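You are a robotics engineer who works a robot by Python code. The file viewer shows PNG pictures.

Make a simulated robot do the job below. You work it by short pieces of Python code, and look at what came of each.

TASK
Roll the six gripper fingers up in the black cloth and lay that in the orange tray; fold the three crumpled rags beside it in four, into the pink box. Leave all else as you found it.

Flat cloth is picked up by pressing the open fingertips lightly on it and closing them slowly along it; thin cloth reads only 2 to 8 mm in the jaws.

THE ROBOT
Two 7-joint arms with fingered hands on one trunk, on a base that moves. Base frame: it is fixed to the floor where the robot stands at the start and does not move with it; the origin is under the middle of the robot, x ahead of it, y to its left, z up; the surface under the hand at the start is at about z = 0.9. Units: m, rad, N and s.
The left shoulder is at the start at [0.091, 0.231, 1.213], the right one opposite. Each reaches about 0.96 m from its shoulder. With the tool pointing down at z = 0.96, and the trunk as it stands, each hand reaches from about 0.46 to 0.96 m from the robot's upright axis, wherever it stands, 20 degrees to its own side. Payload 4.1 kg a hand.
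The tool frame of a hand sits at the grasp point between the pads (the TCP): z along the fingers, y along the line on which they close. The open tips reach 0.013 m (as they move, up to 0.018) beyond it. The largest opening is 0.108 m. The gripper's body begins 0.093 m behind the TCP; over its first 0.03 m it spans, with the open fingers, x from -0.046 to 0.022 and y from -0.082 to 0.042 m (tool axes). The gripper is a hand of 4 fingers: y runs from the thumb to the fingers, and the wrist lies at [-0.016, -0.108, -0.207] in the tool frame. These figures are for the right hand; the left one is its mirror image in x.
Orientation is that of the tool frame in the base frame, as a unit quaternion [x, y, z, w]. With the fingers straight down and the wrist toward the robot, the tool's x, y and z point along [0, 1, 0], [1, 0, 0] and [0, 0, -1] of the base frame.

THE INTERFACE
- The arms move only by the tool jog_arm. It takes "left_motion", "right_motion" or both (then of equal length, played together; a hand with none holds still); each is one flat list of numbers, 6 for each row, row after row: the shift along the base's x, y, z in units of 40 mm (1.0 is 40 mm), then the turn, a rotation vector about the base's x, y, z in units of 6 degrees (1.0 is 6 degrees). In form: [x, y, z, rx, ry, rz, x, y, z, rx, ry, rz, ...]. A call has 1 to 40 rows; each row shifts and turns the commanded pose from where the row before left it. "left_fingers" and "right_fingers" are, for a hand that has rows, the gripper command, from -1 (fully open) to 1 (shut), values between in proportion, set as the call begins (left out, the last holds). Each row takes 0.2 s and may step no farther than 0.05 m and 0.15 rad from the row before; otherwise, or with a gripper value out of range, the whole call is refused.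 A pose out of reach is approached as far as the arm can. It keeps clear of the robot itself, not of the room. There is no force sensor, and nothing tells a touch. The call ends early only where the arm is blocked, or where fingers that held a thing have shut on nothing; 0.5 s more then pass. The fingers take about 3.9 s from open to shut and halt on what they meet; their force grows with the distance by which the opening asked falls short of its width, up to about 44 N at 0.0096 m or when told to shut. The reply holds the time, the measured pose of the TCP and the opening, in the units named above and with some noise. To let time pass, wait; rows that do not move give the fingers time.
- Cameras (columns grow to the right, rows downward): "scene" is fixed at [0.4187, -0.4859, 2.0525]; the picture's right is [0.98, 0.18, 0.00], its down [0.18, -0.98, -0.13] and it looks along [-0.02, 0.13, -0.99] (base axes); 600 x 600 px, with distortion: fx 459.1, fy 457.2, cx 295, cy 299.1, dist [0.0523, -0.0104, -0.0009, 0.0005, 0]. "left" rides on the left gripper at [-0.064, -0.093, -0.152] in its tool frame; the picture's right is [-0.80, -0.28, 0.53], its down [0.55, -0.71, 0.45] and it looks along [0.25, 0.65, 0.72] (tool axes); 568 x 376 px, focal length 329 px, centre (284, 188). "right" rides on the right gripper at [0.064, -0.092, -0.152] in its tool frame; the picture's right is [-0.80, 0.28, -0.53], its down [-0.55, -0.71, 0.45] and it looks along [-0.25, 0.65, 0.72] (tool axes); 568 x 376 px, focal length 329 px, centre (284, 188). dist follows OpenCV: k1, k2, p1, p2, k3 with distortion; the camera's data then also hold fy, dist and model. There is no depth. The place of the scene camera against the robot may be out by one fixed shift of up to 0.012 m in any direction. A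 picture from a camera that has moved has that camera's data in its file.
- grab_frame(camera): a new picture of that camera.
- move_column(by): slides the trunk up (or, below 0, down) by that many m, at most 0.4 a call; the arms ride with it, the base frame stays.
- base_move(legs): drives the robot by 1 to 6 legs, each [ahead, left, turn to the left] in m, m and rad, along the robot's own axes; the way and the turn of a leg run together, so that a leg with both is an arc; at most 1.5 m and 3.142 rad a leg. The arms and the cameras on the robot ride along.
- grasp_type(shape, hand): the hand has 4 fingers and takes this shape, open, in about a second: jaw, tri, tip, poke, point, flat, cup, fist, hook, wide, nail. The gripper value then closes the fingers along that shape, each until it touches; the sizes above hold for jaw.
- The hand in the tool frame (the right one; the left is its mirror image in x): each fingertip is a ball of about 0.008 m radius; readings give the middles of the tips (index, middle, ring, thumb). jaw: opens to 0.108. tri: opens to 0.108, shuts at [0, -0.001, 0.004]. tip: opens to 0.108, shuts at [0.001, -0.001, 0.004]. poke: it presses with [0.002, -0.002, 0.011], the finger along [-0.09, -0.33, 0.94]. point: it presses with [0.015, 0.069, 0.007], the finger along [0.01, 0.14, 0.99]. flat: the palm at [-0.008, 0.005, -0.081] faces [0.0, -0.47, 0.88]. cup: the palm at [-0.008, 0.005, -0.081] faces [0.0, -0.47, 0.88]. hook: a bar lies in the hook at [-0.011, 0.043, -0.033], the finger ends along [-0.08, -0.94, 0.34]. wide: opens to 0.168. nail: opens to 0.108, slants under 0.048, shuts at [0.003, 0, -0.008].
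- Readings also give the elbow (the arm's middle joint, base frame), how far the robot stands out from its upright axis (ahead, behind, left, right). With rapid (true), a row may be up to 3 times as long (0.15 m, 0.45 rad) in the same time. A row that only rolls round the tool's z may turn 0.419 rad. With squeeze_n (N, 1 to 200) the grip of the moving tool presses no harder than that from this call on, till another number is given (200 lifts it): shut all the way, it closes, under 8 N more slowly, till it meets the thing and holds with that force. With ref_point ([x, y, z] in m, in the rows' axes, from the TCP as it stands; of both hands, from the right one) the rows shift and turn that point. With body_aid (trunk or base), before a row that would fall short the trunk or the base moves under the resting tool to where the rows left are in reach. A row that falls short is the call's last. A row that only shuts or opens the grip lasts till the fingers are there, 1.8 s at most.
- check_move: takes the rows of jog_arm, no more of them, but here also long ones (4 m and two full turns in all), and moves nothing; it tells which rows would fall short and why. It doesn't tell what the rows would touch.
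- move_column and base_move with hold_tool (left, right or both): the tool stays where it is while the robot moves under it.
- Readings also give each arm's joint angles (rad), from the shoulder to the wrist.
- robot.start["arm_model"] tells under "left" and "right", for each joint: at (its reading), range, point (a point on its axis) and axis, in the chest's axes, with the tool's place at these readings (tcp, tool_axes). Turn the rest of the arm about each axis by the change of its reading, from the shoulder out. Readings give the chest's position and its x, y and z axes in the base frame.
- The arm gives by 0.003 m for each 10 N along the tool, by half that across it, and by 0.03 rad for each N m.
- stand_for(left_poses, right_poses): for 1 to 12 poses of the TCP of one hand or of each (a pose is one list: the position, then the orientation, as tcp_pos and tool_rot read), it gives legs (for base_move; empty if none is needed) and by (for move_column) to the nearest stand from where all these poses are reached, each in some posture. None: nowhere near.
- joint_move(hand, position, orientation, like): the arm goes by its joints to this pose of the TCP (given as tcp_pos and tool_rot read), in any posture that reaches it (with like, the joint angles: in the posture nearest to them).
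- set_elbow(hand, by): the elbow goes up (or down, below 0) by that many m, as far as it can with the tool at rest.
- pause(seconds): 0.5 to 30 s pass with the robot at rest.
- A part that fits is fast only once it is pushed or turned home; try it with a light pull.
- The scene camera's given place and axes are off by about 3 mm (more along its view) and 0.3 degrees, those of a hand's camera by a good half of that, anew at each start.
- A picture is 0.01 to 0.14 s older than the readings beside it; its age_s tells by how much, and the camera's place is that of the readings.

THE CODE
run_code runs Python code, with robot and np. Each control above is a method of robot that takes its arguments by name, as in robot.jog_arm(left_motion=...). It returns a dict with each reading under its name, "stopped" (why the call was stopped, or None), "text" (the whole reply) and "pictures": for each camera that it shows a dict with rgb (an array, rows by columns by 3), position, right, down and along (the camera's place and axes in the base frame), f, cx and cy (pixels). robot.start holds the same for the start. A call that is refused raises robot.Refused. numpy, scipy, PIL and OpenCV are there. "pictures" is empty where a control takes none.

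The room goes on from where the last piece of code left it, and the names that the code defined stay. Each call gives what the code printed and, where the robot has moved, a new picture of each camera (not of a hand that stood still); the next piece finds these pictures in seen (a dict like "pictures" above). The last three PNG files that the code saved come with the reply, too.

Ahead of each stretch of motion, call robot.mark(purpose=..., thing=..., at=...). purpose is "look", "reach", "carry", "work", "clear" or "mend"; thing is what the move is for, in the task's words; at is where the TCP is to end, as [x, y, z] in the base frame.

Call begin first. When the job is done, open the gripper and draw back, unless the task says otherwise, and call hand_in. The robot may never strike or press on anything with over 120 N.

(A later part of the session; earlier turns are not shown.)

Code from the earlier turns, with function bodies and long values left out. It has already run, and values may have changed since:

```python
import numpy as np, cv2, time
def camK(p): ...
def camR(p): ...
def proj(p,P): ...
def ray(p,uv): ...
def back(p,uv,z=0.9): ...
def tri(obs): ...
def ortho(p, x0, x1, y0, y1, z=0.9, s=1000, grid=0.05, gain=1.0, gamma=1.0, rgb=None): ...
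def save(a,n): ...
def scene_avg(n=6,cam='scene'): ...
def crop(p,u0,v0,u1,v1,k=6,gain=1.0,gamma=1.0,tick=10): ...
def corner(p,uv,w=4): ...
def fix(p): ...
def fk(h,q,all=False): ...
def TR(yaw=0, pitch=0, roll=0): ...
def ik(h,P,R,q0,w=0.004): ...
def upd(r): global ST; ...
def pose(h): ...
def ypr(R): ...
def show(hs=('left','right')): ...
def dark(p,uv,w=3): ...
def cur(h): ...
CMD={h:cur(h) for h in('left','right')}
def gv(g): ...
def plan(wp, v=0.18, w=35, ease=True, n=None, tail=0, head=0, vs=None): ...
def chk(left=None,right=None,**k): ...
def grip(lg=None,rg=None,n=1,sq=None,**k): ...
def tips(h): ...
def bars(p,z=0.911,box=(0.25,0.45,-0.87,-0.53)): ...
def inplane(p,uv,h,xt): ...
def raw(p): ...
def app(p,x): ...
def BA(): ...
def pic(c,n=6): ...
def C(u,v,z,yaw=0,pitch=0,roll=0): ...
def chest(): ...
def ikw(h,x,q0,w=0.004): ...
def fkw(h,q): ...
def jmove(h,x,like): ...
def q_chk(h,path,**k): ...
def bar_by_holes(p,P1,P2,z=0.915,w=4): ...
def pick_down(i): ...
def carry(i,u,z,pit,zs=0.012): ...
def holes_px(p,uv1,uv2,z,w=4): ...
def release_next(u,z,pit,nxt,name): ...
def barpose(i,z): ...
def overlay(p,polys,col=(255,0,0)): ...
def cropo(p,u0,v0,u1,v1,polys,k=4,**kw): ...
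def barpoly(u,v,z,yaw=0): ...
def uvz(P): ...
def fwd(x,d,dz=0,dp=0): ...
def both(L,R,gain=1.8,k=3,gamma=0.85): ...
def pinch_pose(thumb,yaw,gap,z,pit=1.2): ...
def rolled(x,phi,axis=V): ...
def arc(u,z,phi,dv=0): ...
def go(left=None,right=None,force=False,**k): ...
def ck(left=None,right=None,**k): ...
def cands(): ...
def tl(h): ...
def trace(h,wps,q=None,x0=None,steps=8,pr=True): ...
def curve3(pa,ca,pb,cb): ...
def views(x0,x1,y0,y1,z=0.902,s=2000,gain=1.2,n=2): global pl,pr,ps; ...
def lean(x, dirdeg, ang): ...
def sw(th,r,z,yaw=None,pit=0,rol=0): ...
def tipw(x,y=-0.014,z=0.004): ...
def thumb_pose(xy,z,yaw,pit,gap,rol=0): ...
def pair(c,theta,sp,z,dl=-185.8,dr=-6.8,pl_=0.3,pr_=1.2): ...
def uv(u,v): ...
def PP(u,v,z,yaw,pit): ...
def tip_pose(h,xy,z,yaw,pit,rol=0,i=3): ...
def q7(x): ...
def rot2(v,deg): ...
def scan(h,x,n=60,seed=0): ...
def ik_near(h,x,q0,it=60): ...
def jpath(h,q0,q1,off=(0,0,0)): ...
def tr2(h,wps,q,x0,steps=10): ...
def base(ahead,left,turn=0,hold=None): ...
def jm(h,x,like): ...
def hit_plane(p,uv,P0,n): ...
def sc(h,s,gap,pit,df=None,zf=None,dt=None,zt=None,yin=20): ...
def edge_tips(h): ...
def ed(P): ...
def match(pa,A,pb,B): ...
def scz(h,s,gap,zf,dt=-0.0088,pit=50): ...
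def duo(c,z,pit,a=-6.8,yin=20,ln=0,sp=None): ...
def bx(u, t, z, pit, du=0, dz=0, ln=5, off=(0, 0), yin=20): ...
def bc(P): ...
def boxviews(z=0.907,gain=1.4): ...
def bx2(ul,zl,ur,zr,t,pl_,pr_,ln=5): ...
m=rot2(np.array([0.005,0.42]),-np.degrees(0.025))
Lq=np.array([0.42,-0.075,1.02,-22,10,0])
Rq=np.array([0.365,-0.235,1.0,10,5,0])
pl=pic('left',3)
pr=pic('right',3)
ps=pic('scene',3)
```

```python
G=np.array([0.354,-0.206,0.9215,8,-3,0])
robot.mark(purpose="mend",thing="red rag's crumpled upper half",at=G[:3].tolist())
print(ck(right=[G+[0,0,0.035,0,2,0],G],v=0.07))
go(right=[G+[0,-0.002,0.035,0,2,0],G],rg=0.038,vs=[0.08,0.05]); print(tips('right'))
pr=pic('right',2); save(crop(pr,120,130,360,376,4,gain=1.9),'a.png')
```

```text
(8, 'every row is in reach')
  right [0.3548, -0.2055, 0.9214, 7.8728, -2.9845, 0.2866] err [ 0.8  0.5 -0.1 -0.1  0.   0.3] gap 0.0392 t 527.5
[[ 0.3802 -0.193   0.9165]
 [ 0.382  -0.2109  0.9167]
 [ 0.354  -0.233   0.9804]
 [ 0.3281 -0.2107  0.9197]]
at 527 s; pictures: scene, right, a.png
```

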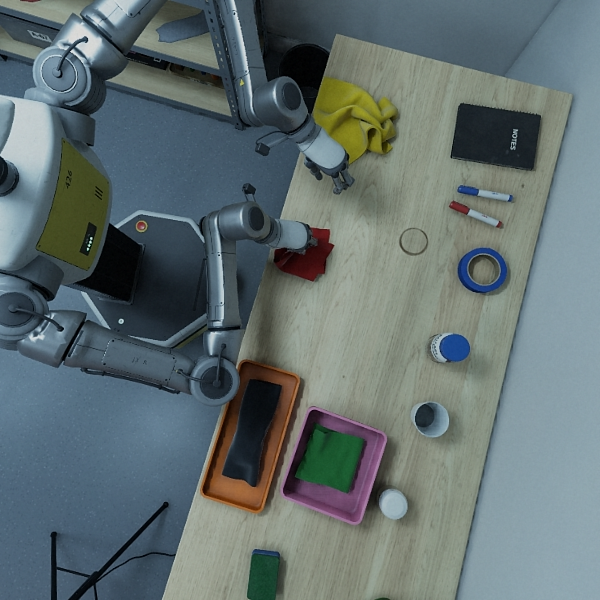

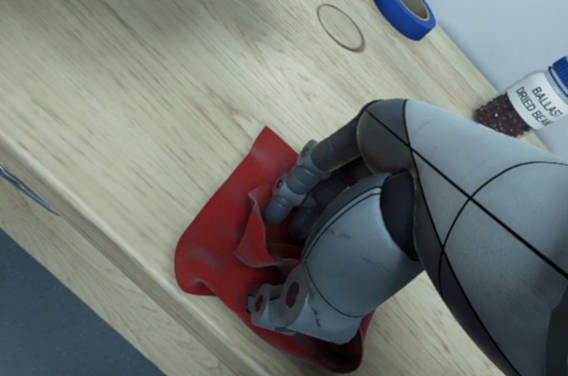

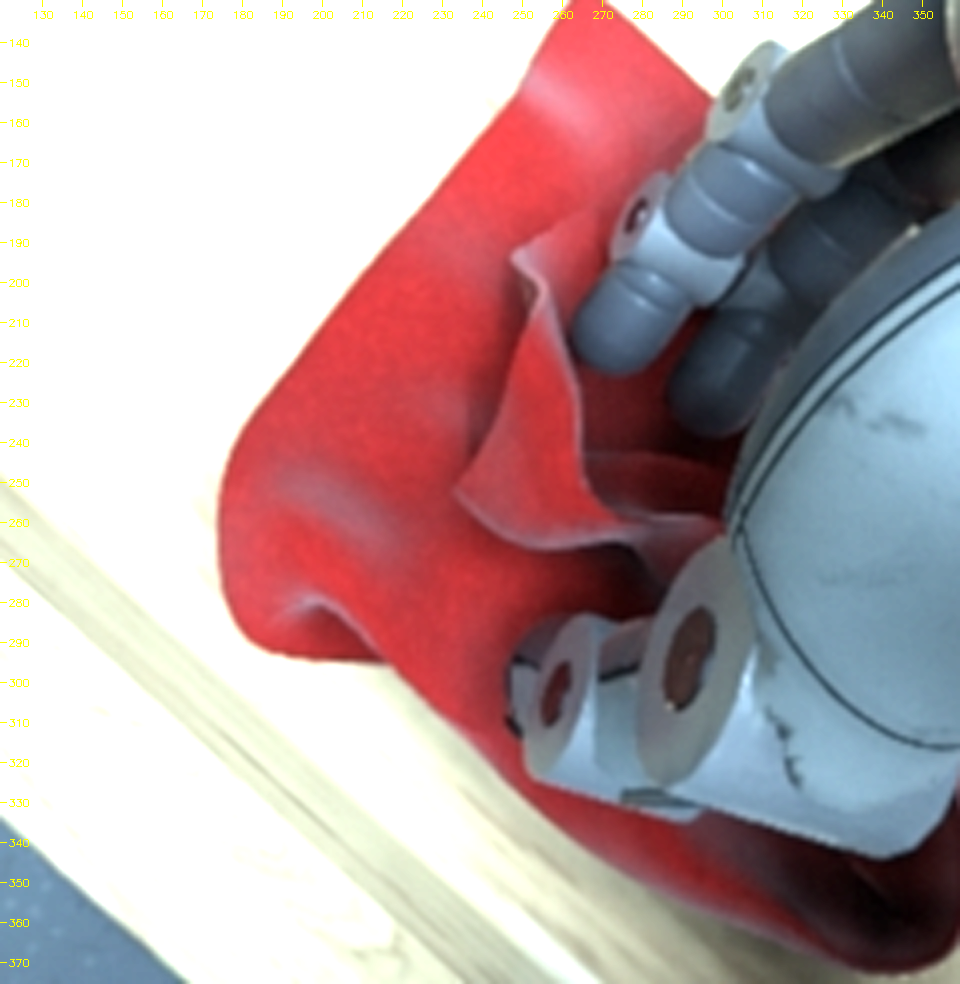

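```python
go(right=[G+[0,0,-0.001,0,2,0]],rg=0,sq=15,n=7,ease=False,tail=1); print(tl('right'))
go(right=[G+[0,-0.012,0.04,0,4,0]],v=0.06); print(tl('right'))
pr=pic('right',2); save(crop(pr,100,130,360,376,4,gain=1.9),'a.png')
```

```text
right [0.3547, -0.2057, 0.9216, 7.8668, -0.7972, 0.2172] err [ 0.7  0.3  1.1 -0.1  0.2  0.2] gap 0.0 t 529.5
[[0.0096, 0.0019, 0.0045], [-0.0085, 0.003, 0.0048], [-0.0268, -0.0076, -0.0588], [-0.0008, -0.0149, 0.0052]]
  right [0.3547, -0.2181, 0.9617, 7.8631, 0.9922, 0.2567] err [ 0.7 -0.1  0.2 -0.1 -0.   0.3] gap 0.0 t 531.0
[[0.0095, -0.0005, 0.0037], [-0.0068, 0.0016, 0.0045], [-0.0271, -0.0033, -0.0714], [0.0002, -0.0147, 0.0041]]
at 531 s; pictures: scene, right, a.png
```

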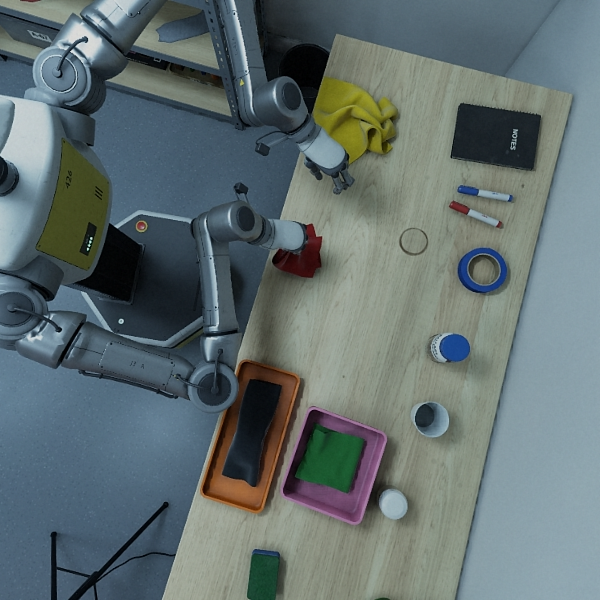

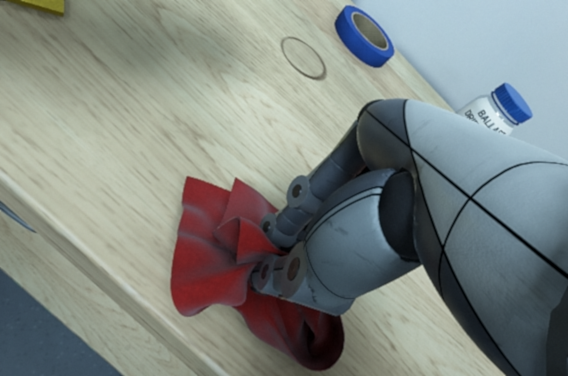

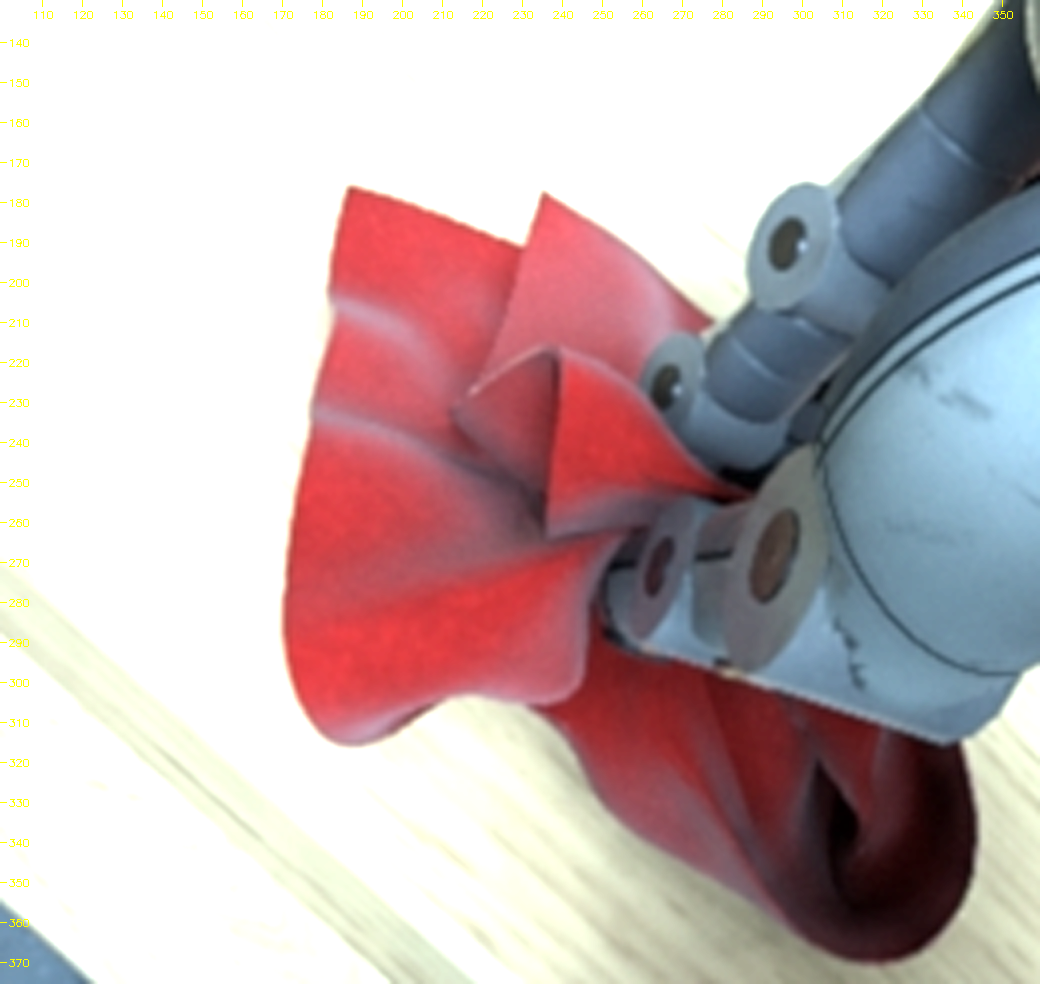

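```python
G2=np.array([0.375,-0.212,0.927,8,-4,0])
go(right=[G2],v=0.06)
go(right=[fwd(G2,-0.006,dz=0.001)],rg=0.03,n=5,ease=False); print(tips('right'))
pr=pic('right',2); pl=pic('left',2); save(crop(pr,120,130,360,376,4,gain=1.9),'a.png'); save(crop(pl,380,60,568,330,4,gain=1.8),'b.png')
```

```text
right [0.3757, -0.2119, 0.9281, 7.9674, -3.6215, 0.4961] err [ 0.7  0.1  1.1 -0.   0.4  0.5] gap 0.0 t 532.5
  right [0.3699, -0.2131, 0.9284, 7.9725, -3.6102, 0.658] err [ 0.8 -0.3  0.4 -0.   0.4  0.7] gap 0.0321 t 533.8
[[ 0.3906 -0.2008  0.9235]
 [ 0.3941 -0.2186  0.923 ]
 [ 0.3691 -0.2413  0.989 ]
 [ 0.3459 -0.217   0.9271]]
at 534 s; pictures: scene, right, a.png, b.png
```

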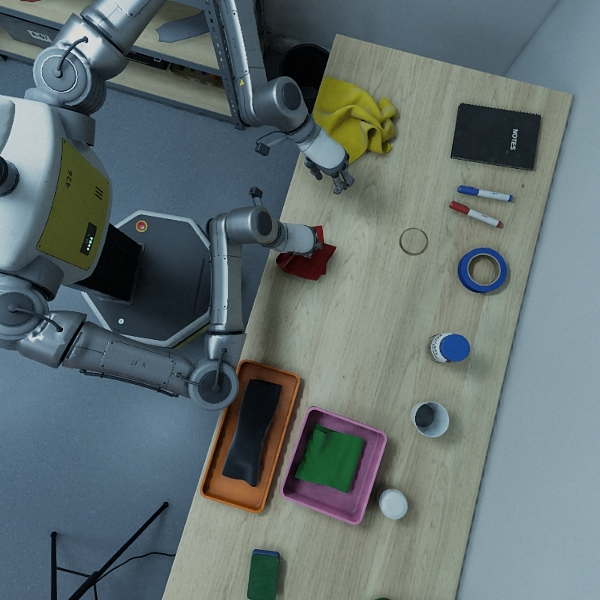

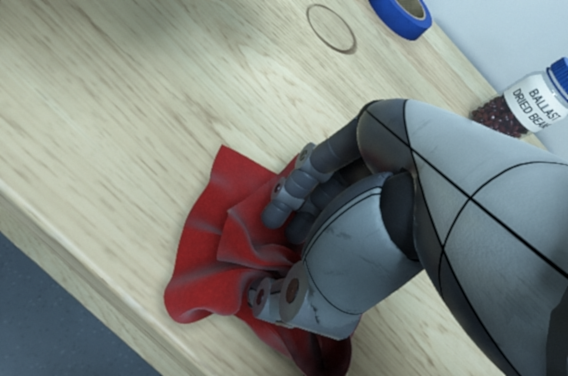

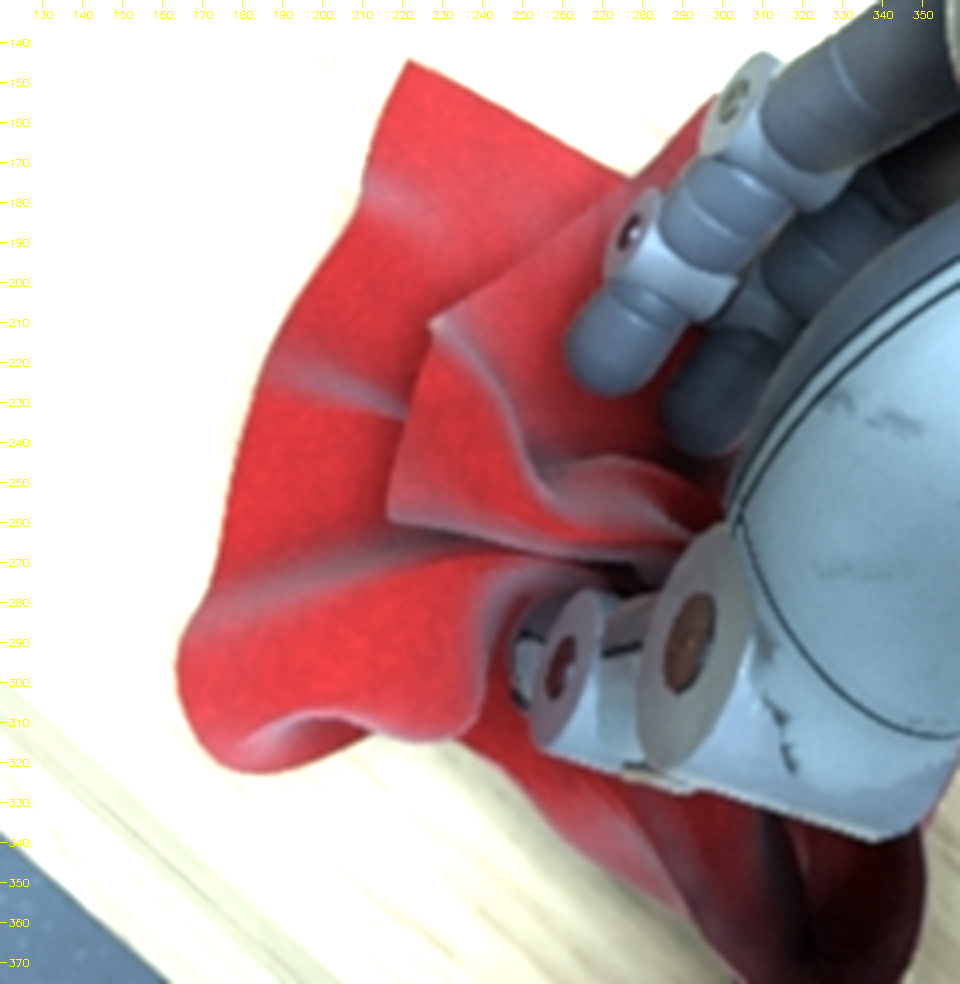

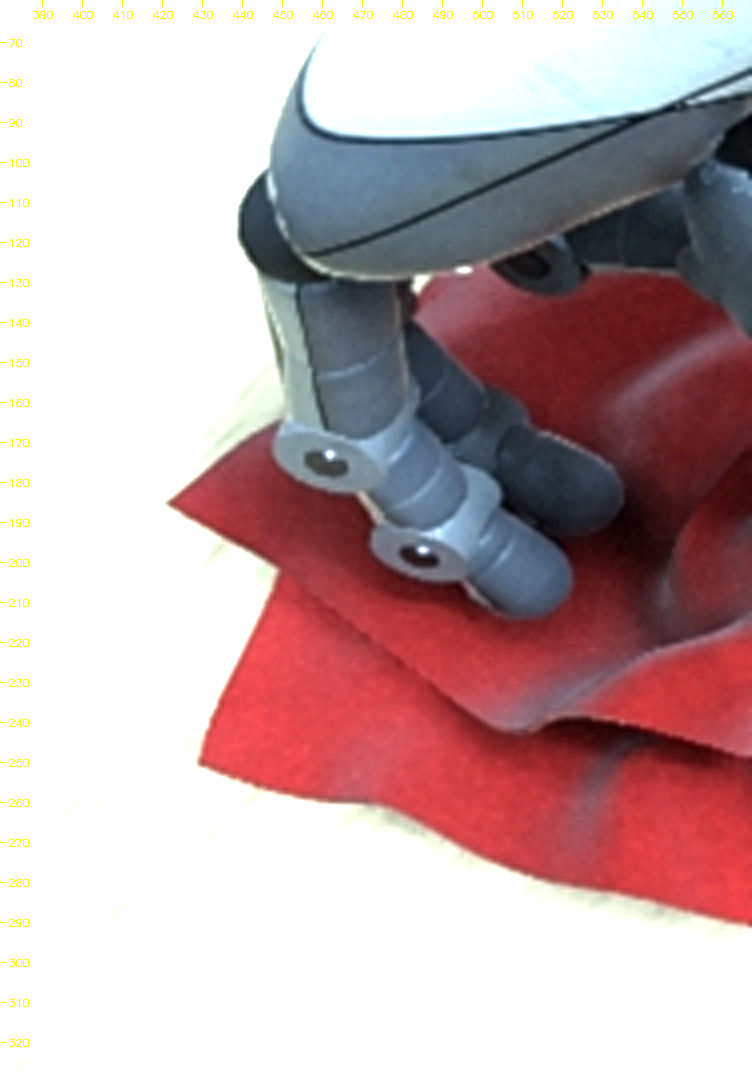

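```python
for uv_ in ((255,272),(260,262),(217,257),(270,245)): print(uv_,[back(pr,uv_,z)[0].round(3).tolist() for z in (0.92,0.93)])
A1=tip_pose('right',(0.349,-0.215),0.940,8,-1); A2=tip_pose('right',(0.358,-0.211),0.937,8,0); A3=tip_pose('right',(0.358,-0.211),0.9185,8,0)
go(right=[A1,A2,A3],v=0.04); print(tips('right'))
pr=pic('right',2); save(crop(pr,120,130,360,376,4,gain=1.9),'a.png')
```

```text
(255, 272) [[0.356, -0.21, 0.92], [0.351, -0.207, 0.93]]
(260, 262) [[0.363, -0.209, 0.92], [0.358, -0.206, 0.93]]
(217, 257) [[0.349, -0.187, 0.92], [0.345, -0.186, 0.93]]
(270, 245) [[0.376, -0.209, 0.92], [0.37, -0.206, 0.93]]
  right [0.3831, -0.2073, 0.9219, 7.8647, 0.1197, 0.5603] err [ 1.2 -0.3  0.6 -0.1  0.1  0.6] gap 0.0302 t 535.5
[[ 0.4041 -0.195   0.9184]
 [ 0.4076 -0.2128  0.9181]
 [ 0.3783 -0.2359  0.9821]
 [ 0.3592 -0.2112  0.919 ]]
at 536 s; pictures: scene, right, a.png
```

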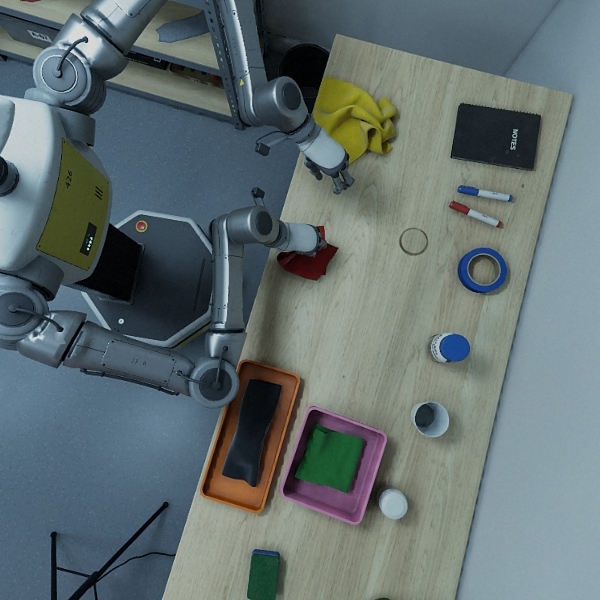

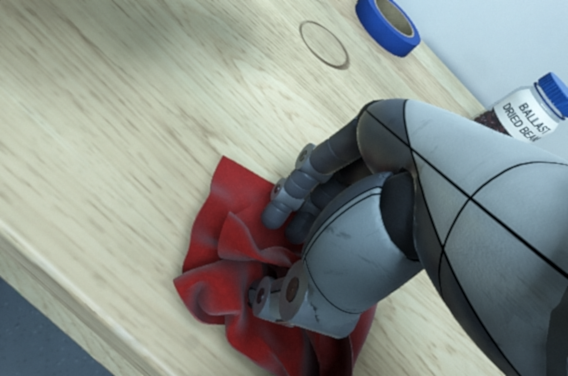

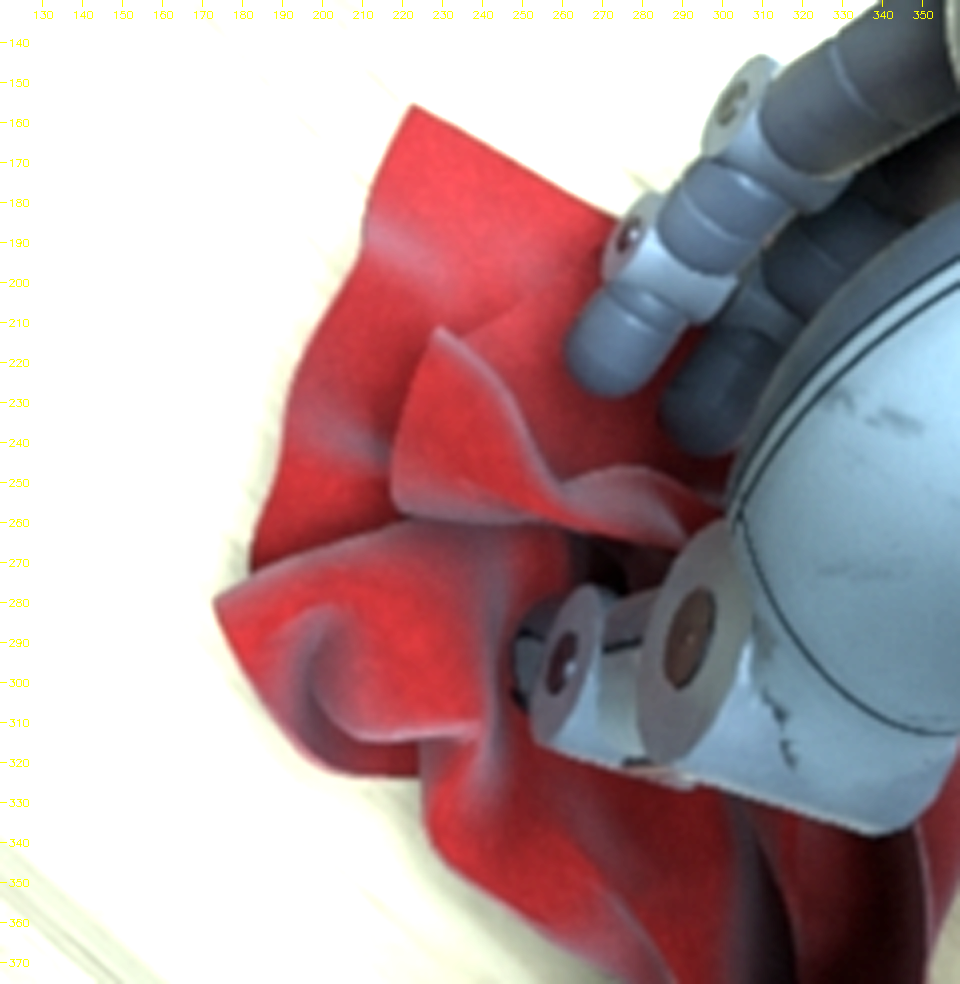

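```python
c0=CMD['right'].copy(); c1=fwd(c0,-0.012,dz=0.003)
go(right=[c1],rg=0,sq=15,n=6,ease=False,tail=2); print(tl('right'))
go(right=[c1+[0,-0.012,0.04,0,2,0]],v=0.06); print(tl('right'))
pr=pic('right',2); save(crop(pr,100,130,360,376,4,gain=1.9),'a.png')
```

```text
right [0.3706, -0.2088, 0.925, 7.8647, 0.1197, 0.5603] err [ 0.6 -0.1  0.7 -0.1  0.1  0.6] gap 0.0 t 537.7
[[0.0103, 0.0021, 0.0036], [-0.0106, 0.0009, 0.0051], [-0.0269, -0.0063, -0.0633], [0.0005, -0.0105, 0.0043]]
  right [0.3708, -0.2204, 0.9652, 7.8559, 2.1458, 0.5023] err [ 0.8  0.3  0.9 -0.1  0.1  0.5] gap 0.0 t 539.2
[[0.0087, 0.0022, 0.0047], [-0.0128, -0.0019, 0.0044], [-0.0275, -0.0044, -0.0708], [0.0004, -0.0099, 0.0038]]
at 539 s; pictures: scene, right, a.png
```

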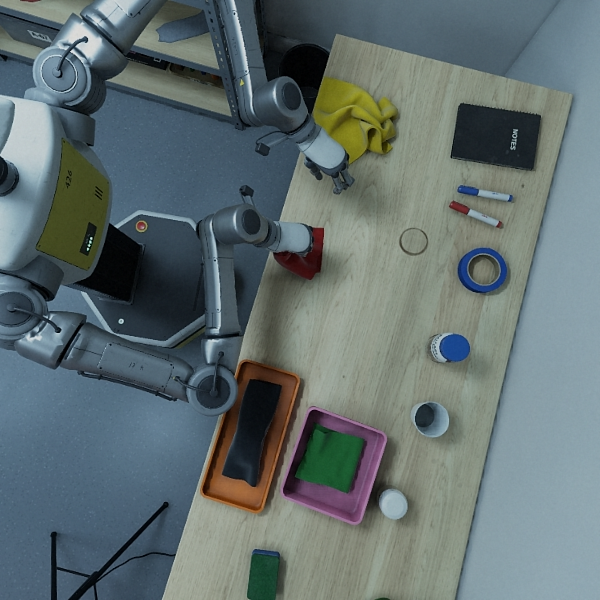

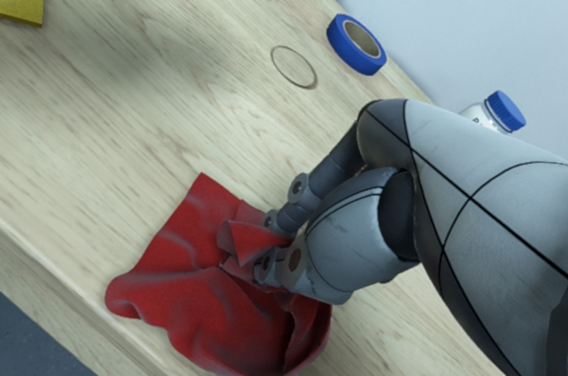

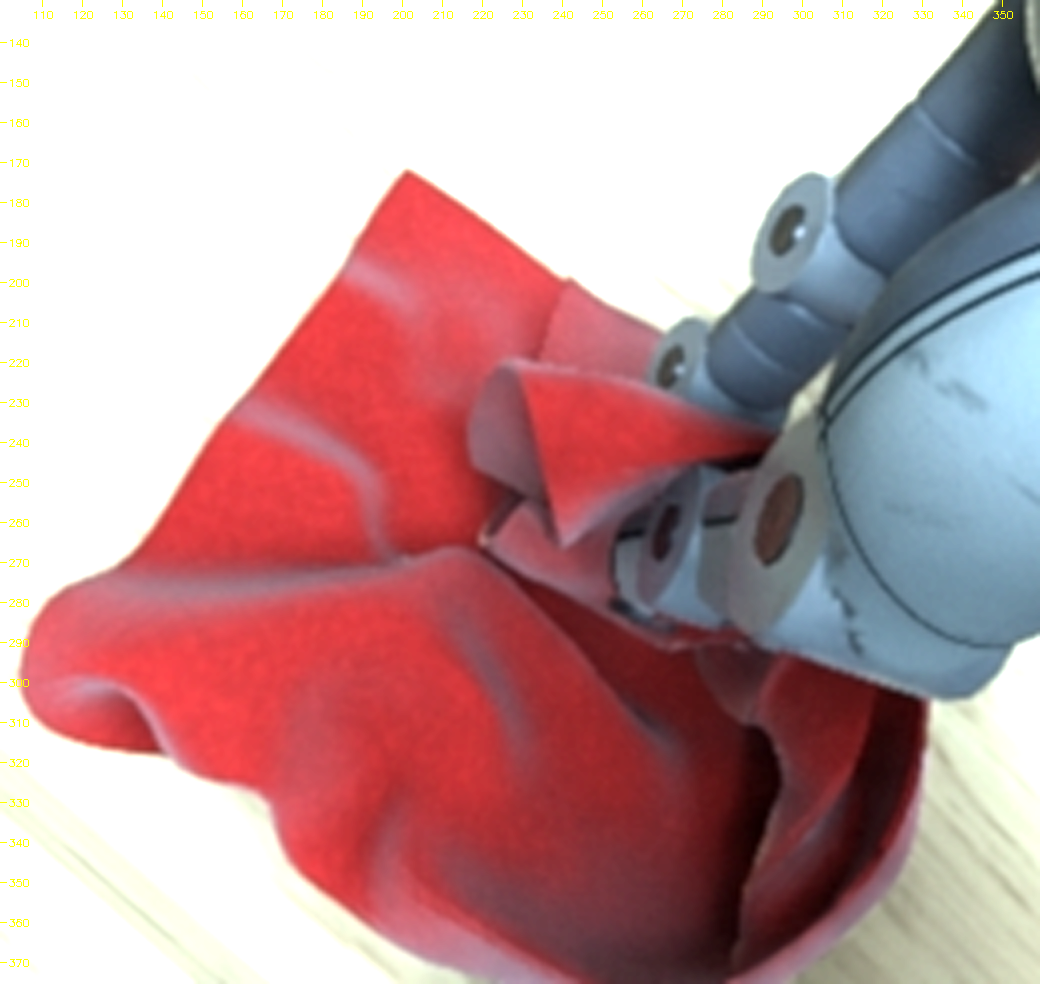

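```python
Rw=[np.array([0.378,-0.255,1.005,8,4,0]),np.array([0.385,-0.32,1.015,8,4,0]),np.array([0.38,-0.385,0.975,8,4,0])]
Lq=np.array([0.41,-0.14,1.01,-15,8,0]); L0_=CMD['left']
robot.mark(purpose="mend",thing="open the red rag's second fold",at=Rw[-1][:3].tolist())
go(right=Rw,left=[L0_+(Lq-L0_)*s for s in (0.2,0.6,1)],v=0.08)
views(0.28,0.56,-0.47,-0.11,z=0.905,s=2200,n=2,gain=1.5)
```

```text
left [0.41, -0.1407, 1.0104, -15.0635, 7.7741, -0.0354] err [ 0.  -0.7  0.4 -0.1 -0.2 -0. ] gap 0.0367 t 542.7
  right [0.3803, -0.3863, 0.9754, 7.9306, 3.8616, 0.6262] err [ 0.3 -1.3  0.4 -0.1 -0.1  0.6] gap 0.0 t 542.7
at 543 s; pictures: scene, right, left, a.png, b.png, c.png
```

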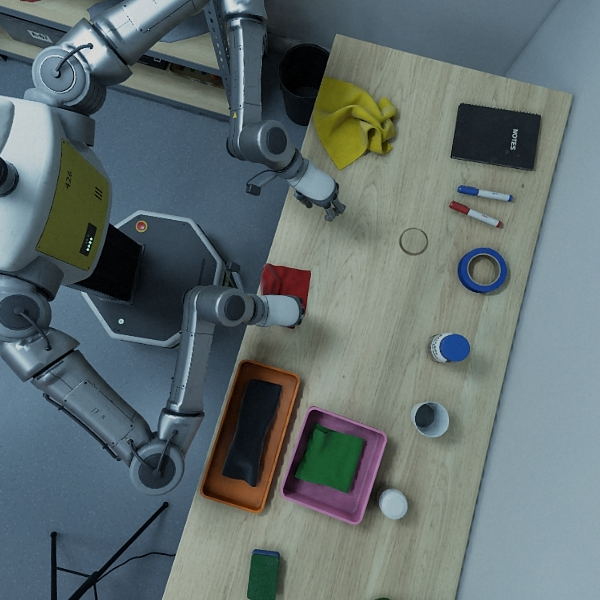

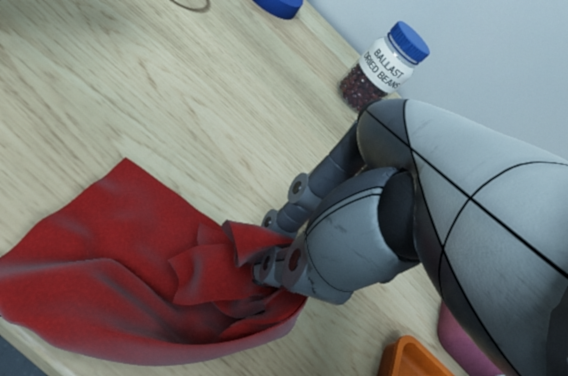

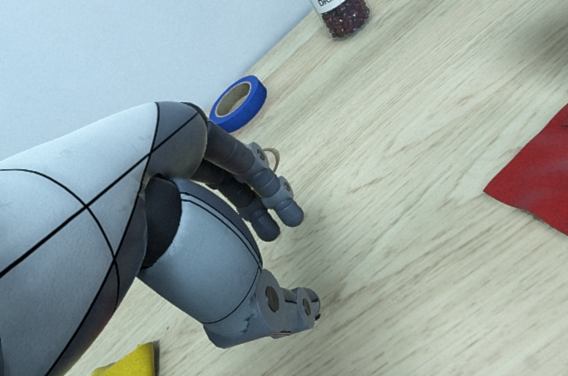

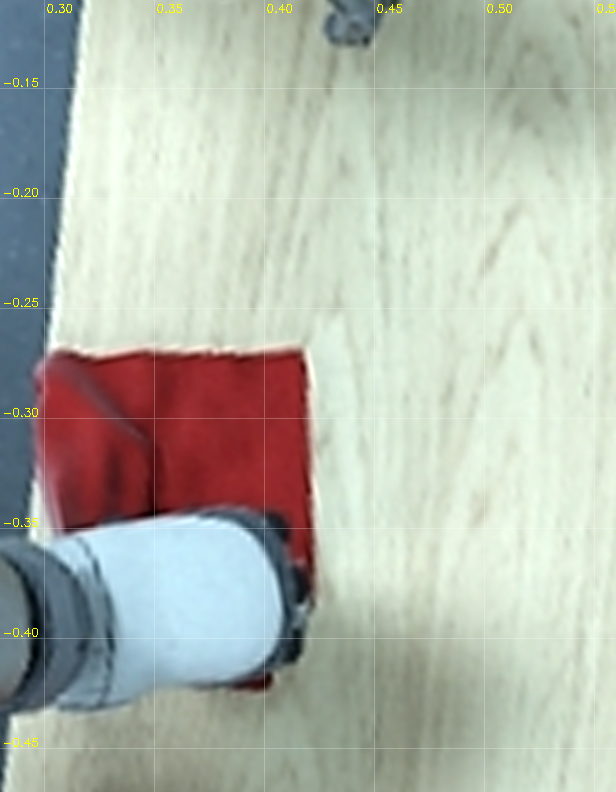

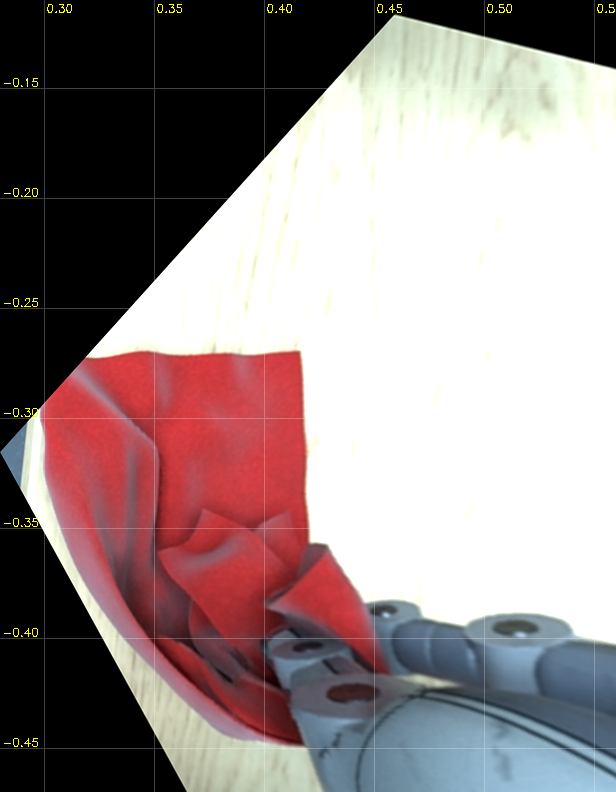

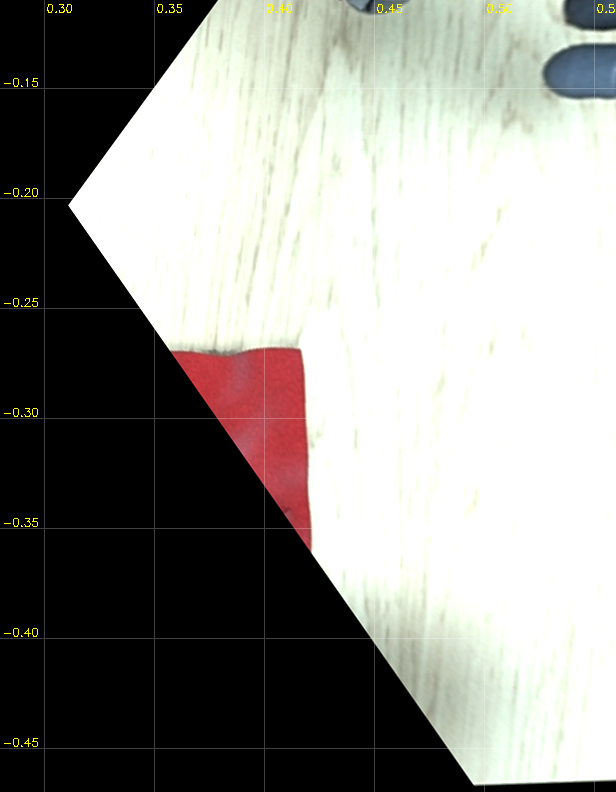

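```python
def fpinch(fxy,yaw,gap,z,pit):
    d=np.array([np.cos(np.radians(yaw)),np.sin(np.radians(yaw))]); t=np.array(fxy[:2])-d*(gap/2+0.008); return np.array([t[0],t[1],z,yaw,pit,0])
L0=fpinch((0.403,-0.2925),-12,0.038,0.9128,0.3); print(L0)
Rh=np.array([0.385,-0.395,0.978,27,5,0])
robot.mark(purpose="reach",thing="top corner of the red rag",at=L0[:3].tolist())
Lw=[L0+[0.005,0.03,0.05,0,3,0],L0+[0,0,0.018,0,0,0]]; Rw=[Rh,Rh]
print(ck(left=Lw+[L0],right=Rw+[Rh]))
go(left=Lw,right=Rw,vs=[0.1,0.06]); print(tips('left'))
pl=pic('left',2); pr=pic('right',2); save(crop(pl,200,150,480,376,4,gain=1.8),'a.png'); save(crop(pr,0,100,330,376,3,gain=1.8),'b.png')
```

```text
[  0.3766  -0.2869   0.9128 -12.       0.3      0.    ]
(7, 'every row is in reach')
  left [0.3765, -0.2872, 0.9314, -12.0897, 0.3392, -0.127] err [-0.1 -0.3  0.6 -0.1  0.  -0.1] gap 0.0367 t 546.3
  right [0.3855, -0.3955, 0.9783, 27.0846, 5.0497, 0.5355] err [ 0.5 -0.5  0.3  0.1  0.   0.5] gap 0.0 t 546.3
[[ 0.4002 -0.3014  0.9269]
 [ 0.4047 -0.2839  0.9279]
 [ 0.3739 -0.2593  0.9912]
 [ 0.3498 -0.2796  0.9282]]
at 546 s; pictures: scene, right, left, a.png, b.png
```

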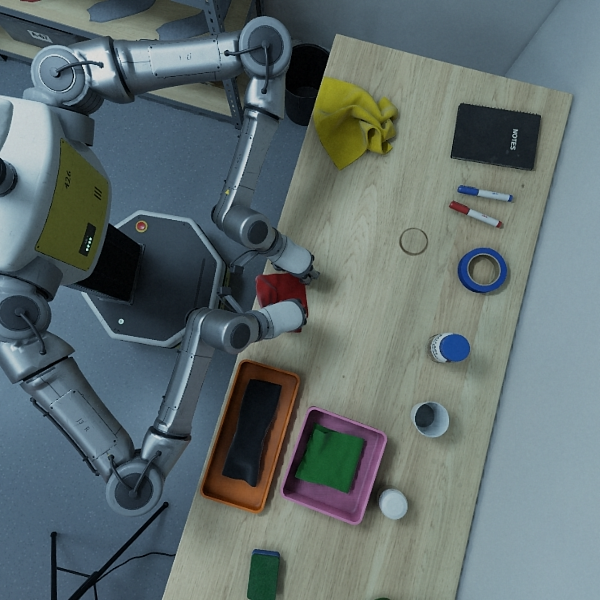

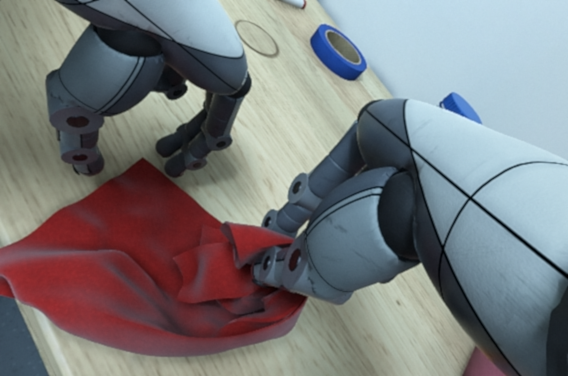

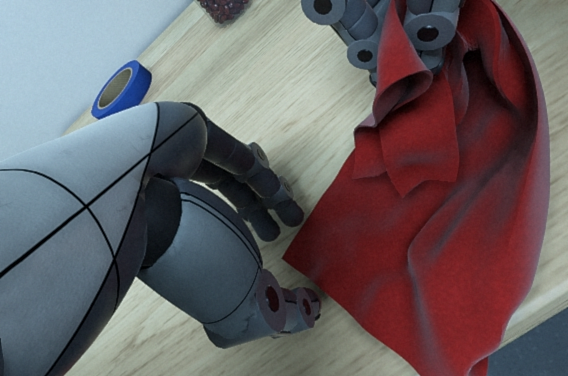

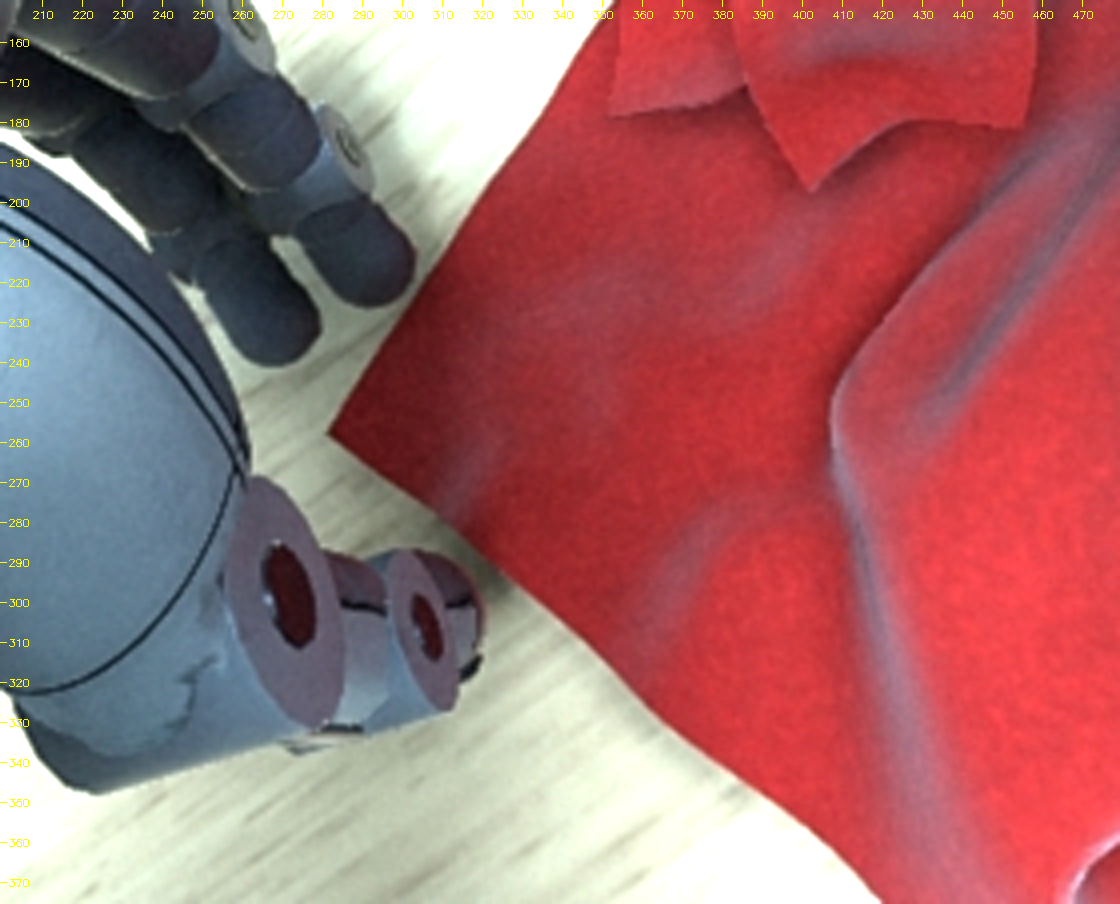

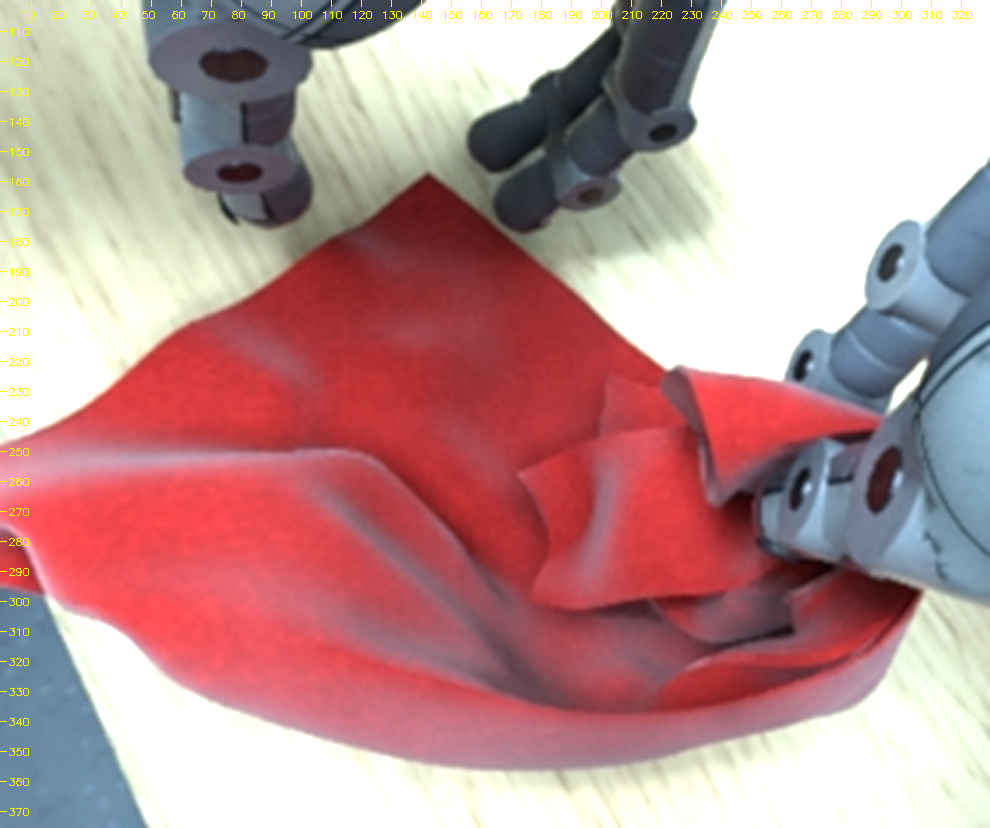

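```python
c=back(pl,(281,258),0.903)[0]; e1=back(pl,(330,185),0.903)[0]; e2=back(pl,(360,325),0.903)[0]; print(c,back(pr,(142.5,157.5),0.903),e1,e2)
d1=(e1-c)[:2]; d1/=np.linalg.norm(d1); d2=(e2-c)[:2]; d2/=np.linalg.norm(d2); print(d1,d2, np.degrees(np.arctan2(-d2[1],-d2[0])))
f=c[:2]+0.023*d1+0.014*d2; L0=fpinch(f,-8,0.037,0.9128,0.3); print(f,L0)
go(left=[L0+[0,0,0.012,0,0,0],L0],v=0.035); print(tips('left'))
pl=pic('left',2); save(crop(pl,200,150,480,376,4,gain=1.8),'a.png')
```

```text
[ 0.398  -0.2734  0.903 ] [[ 0.3978 -0.2741  0.903 ]] [ 0.4154 -0.3309  0.903 ] [ 0.3319 -0.2916  0.903 ]
[ 0.2892 -0.9573] [-0.9641 -0.2656] 15.403945463198653
[ 0.3912 -0.2991] [ 0.3649 -0.2954  0.9128 -8.      0.3     0.    ]
  left [0.3645, -0.296, 0.914, -8.1881, 0.3348, -0.1385] err [-0.4 -0.6  1.2 -0.2  0.  -0.1] gap 0.0367 t 547.8
[[ 0.3891 -0.3085  0.9095]
 [ 0.3924 -0.2908  0.9105]
 [ 0.36   -0.2683  0.9738]
 [ 0.3374 -0.2903  0.9108]]
at 548 s; pictures: scene, left, a.png
```

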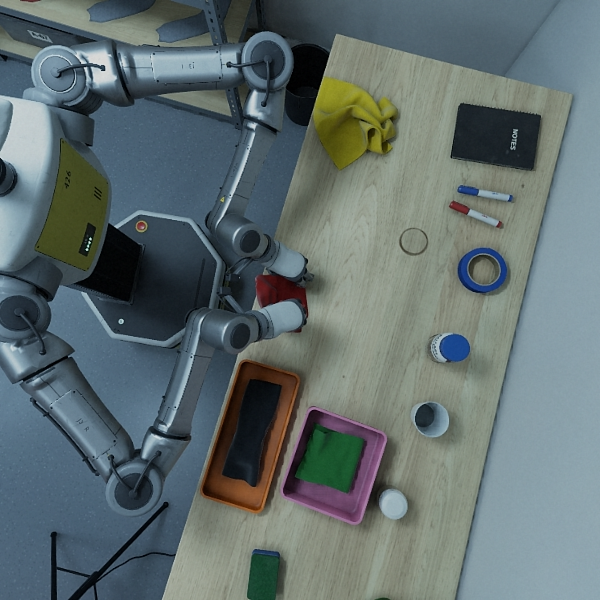

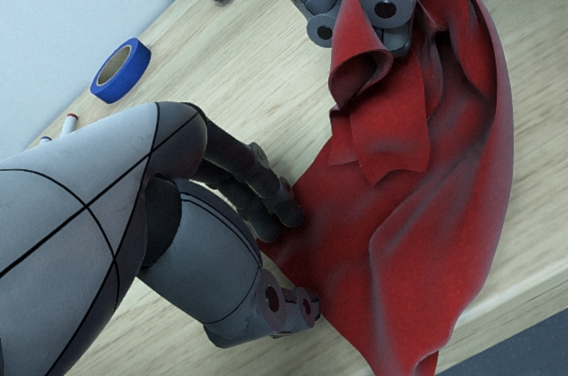

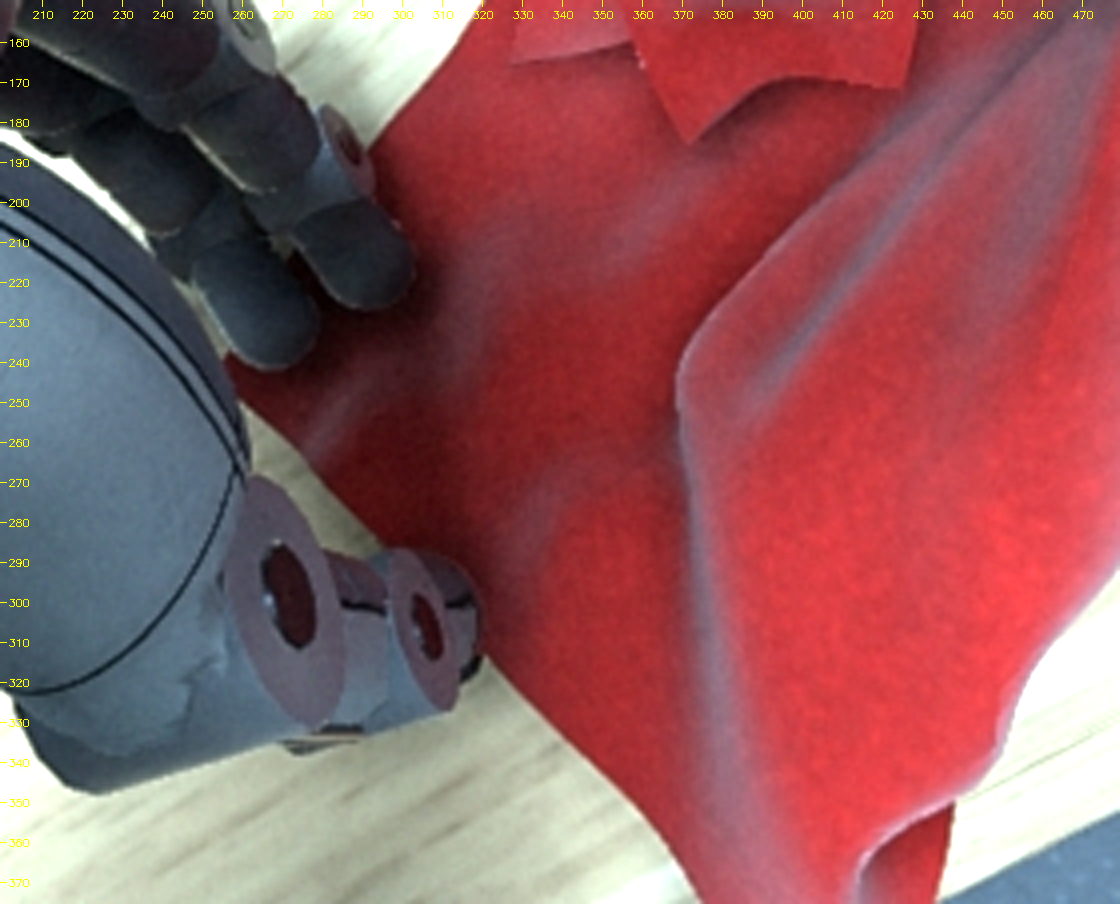

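```python
f=(tips('left')[0][:2]+tips('left')[1][:2])/2+[0.0004,0.0006]
La=fpinch(f,-6,0.037,0.9145,-3); Lb=fpinch(f,5,0.037,0.9145,-3); L0=fpinch(f,7,0.037,0.9126,0.3)
Rh2=np.array([0.39,-0.415,0.99,36,6,0]); R_=CMD['right']
print(ck(left=[La,Lb,L0],right=[R_+(Rh2-R_)*0.5,Rh2,Rh2],v=0.04,w=15))
go(left=[La,Lb,L0],right=[R_+(Rh2-R_)*0.5,Rh2,Rh2],v=0.04,w=15); print(tips('left'))
pl=pic('left',2); save(crop(pl,200,150,480,376,4,gain=1.8),'a.png')
```

```text
(8, 'every row is in reach')
  left [0.3646, -0.303, 0.9143, 6.809, 0.0096, 0.1617] err [-0.3 -0.7  1.7 -0.2 -0.3  0.2] gap 0.0375 t 549.9
  right [0.3903, -0.4154, 0.9905, 35.8626, 6.4059, 0.5698] err [ 0.3 -0.4  0.5 -0.1  0.4  0.6] gap 0.0 t 549.9
[[ 0.3928 -0.3092  0.9107]
 [ 0.3894 -0.2906  0.9104]
 [ 0.3535 -0.2777  0.9743]
 [ 0.3369 -0.3045  0.9113]]
at 550 s; pictures: scene, right, left, a.png
```

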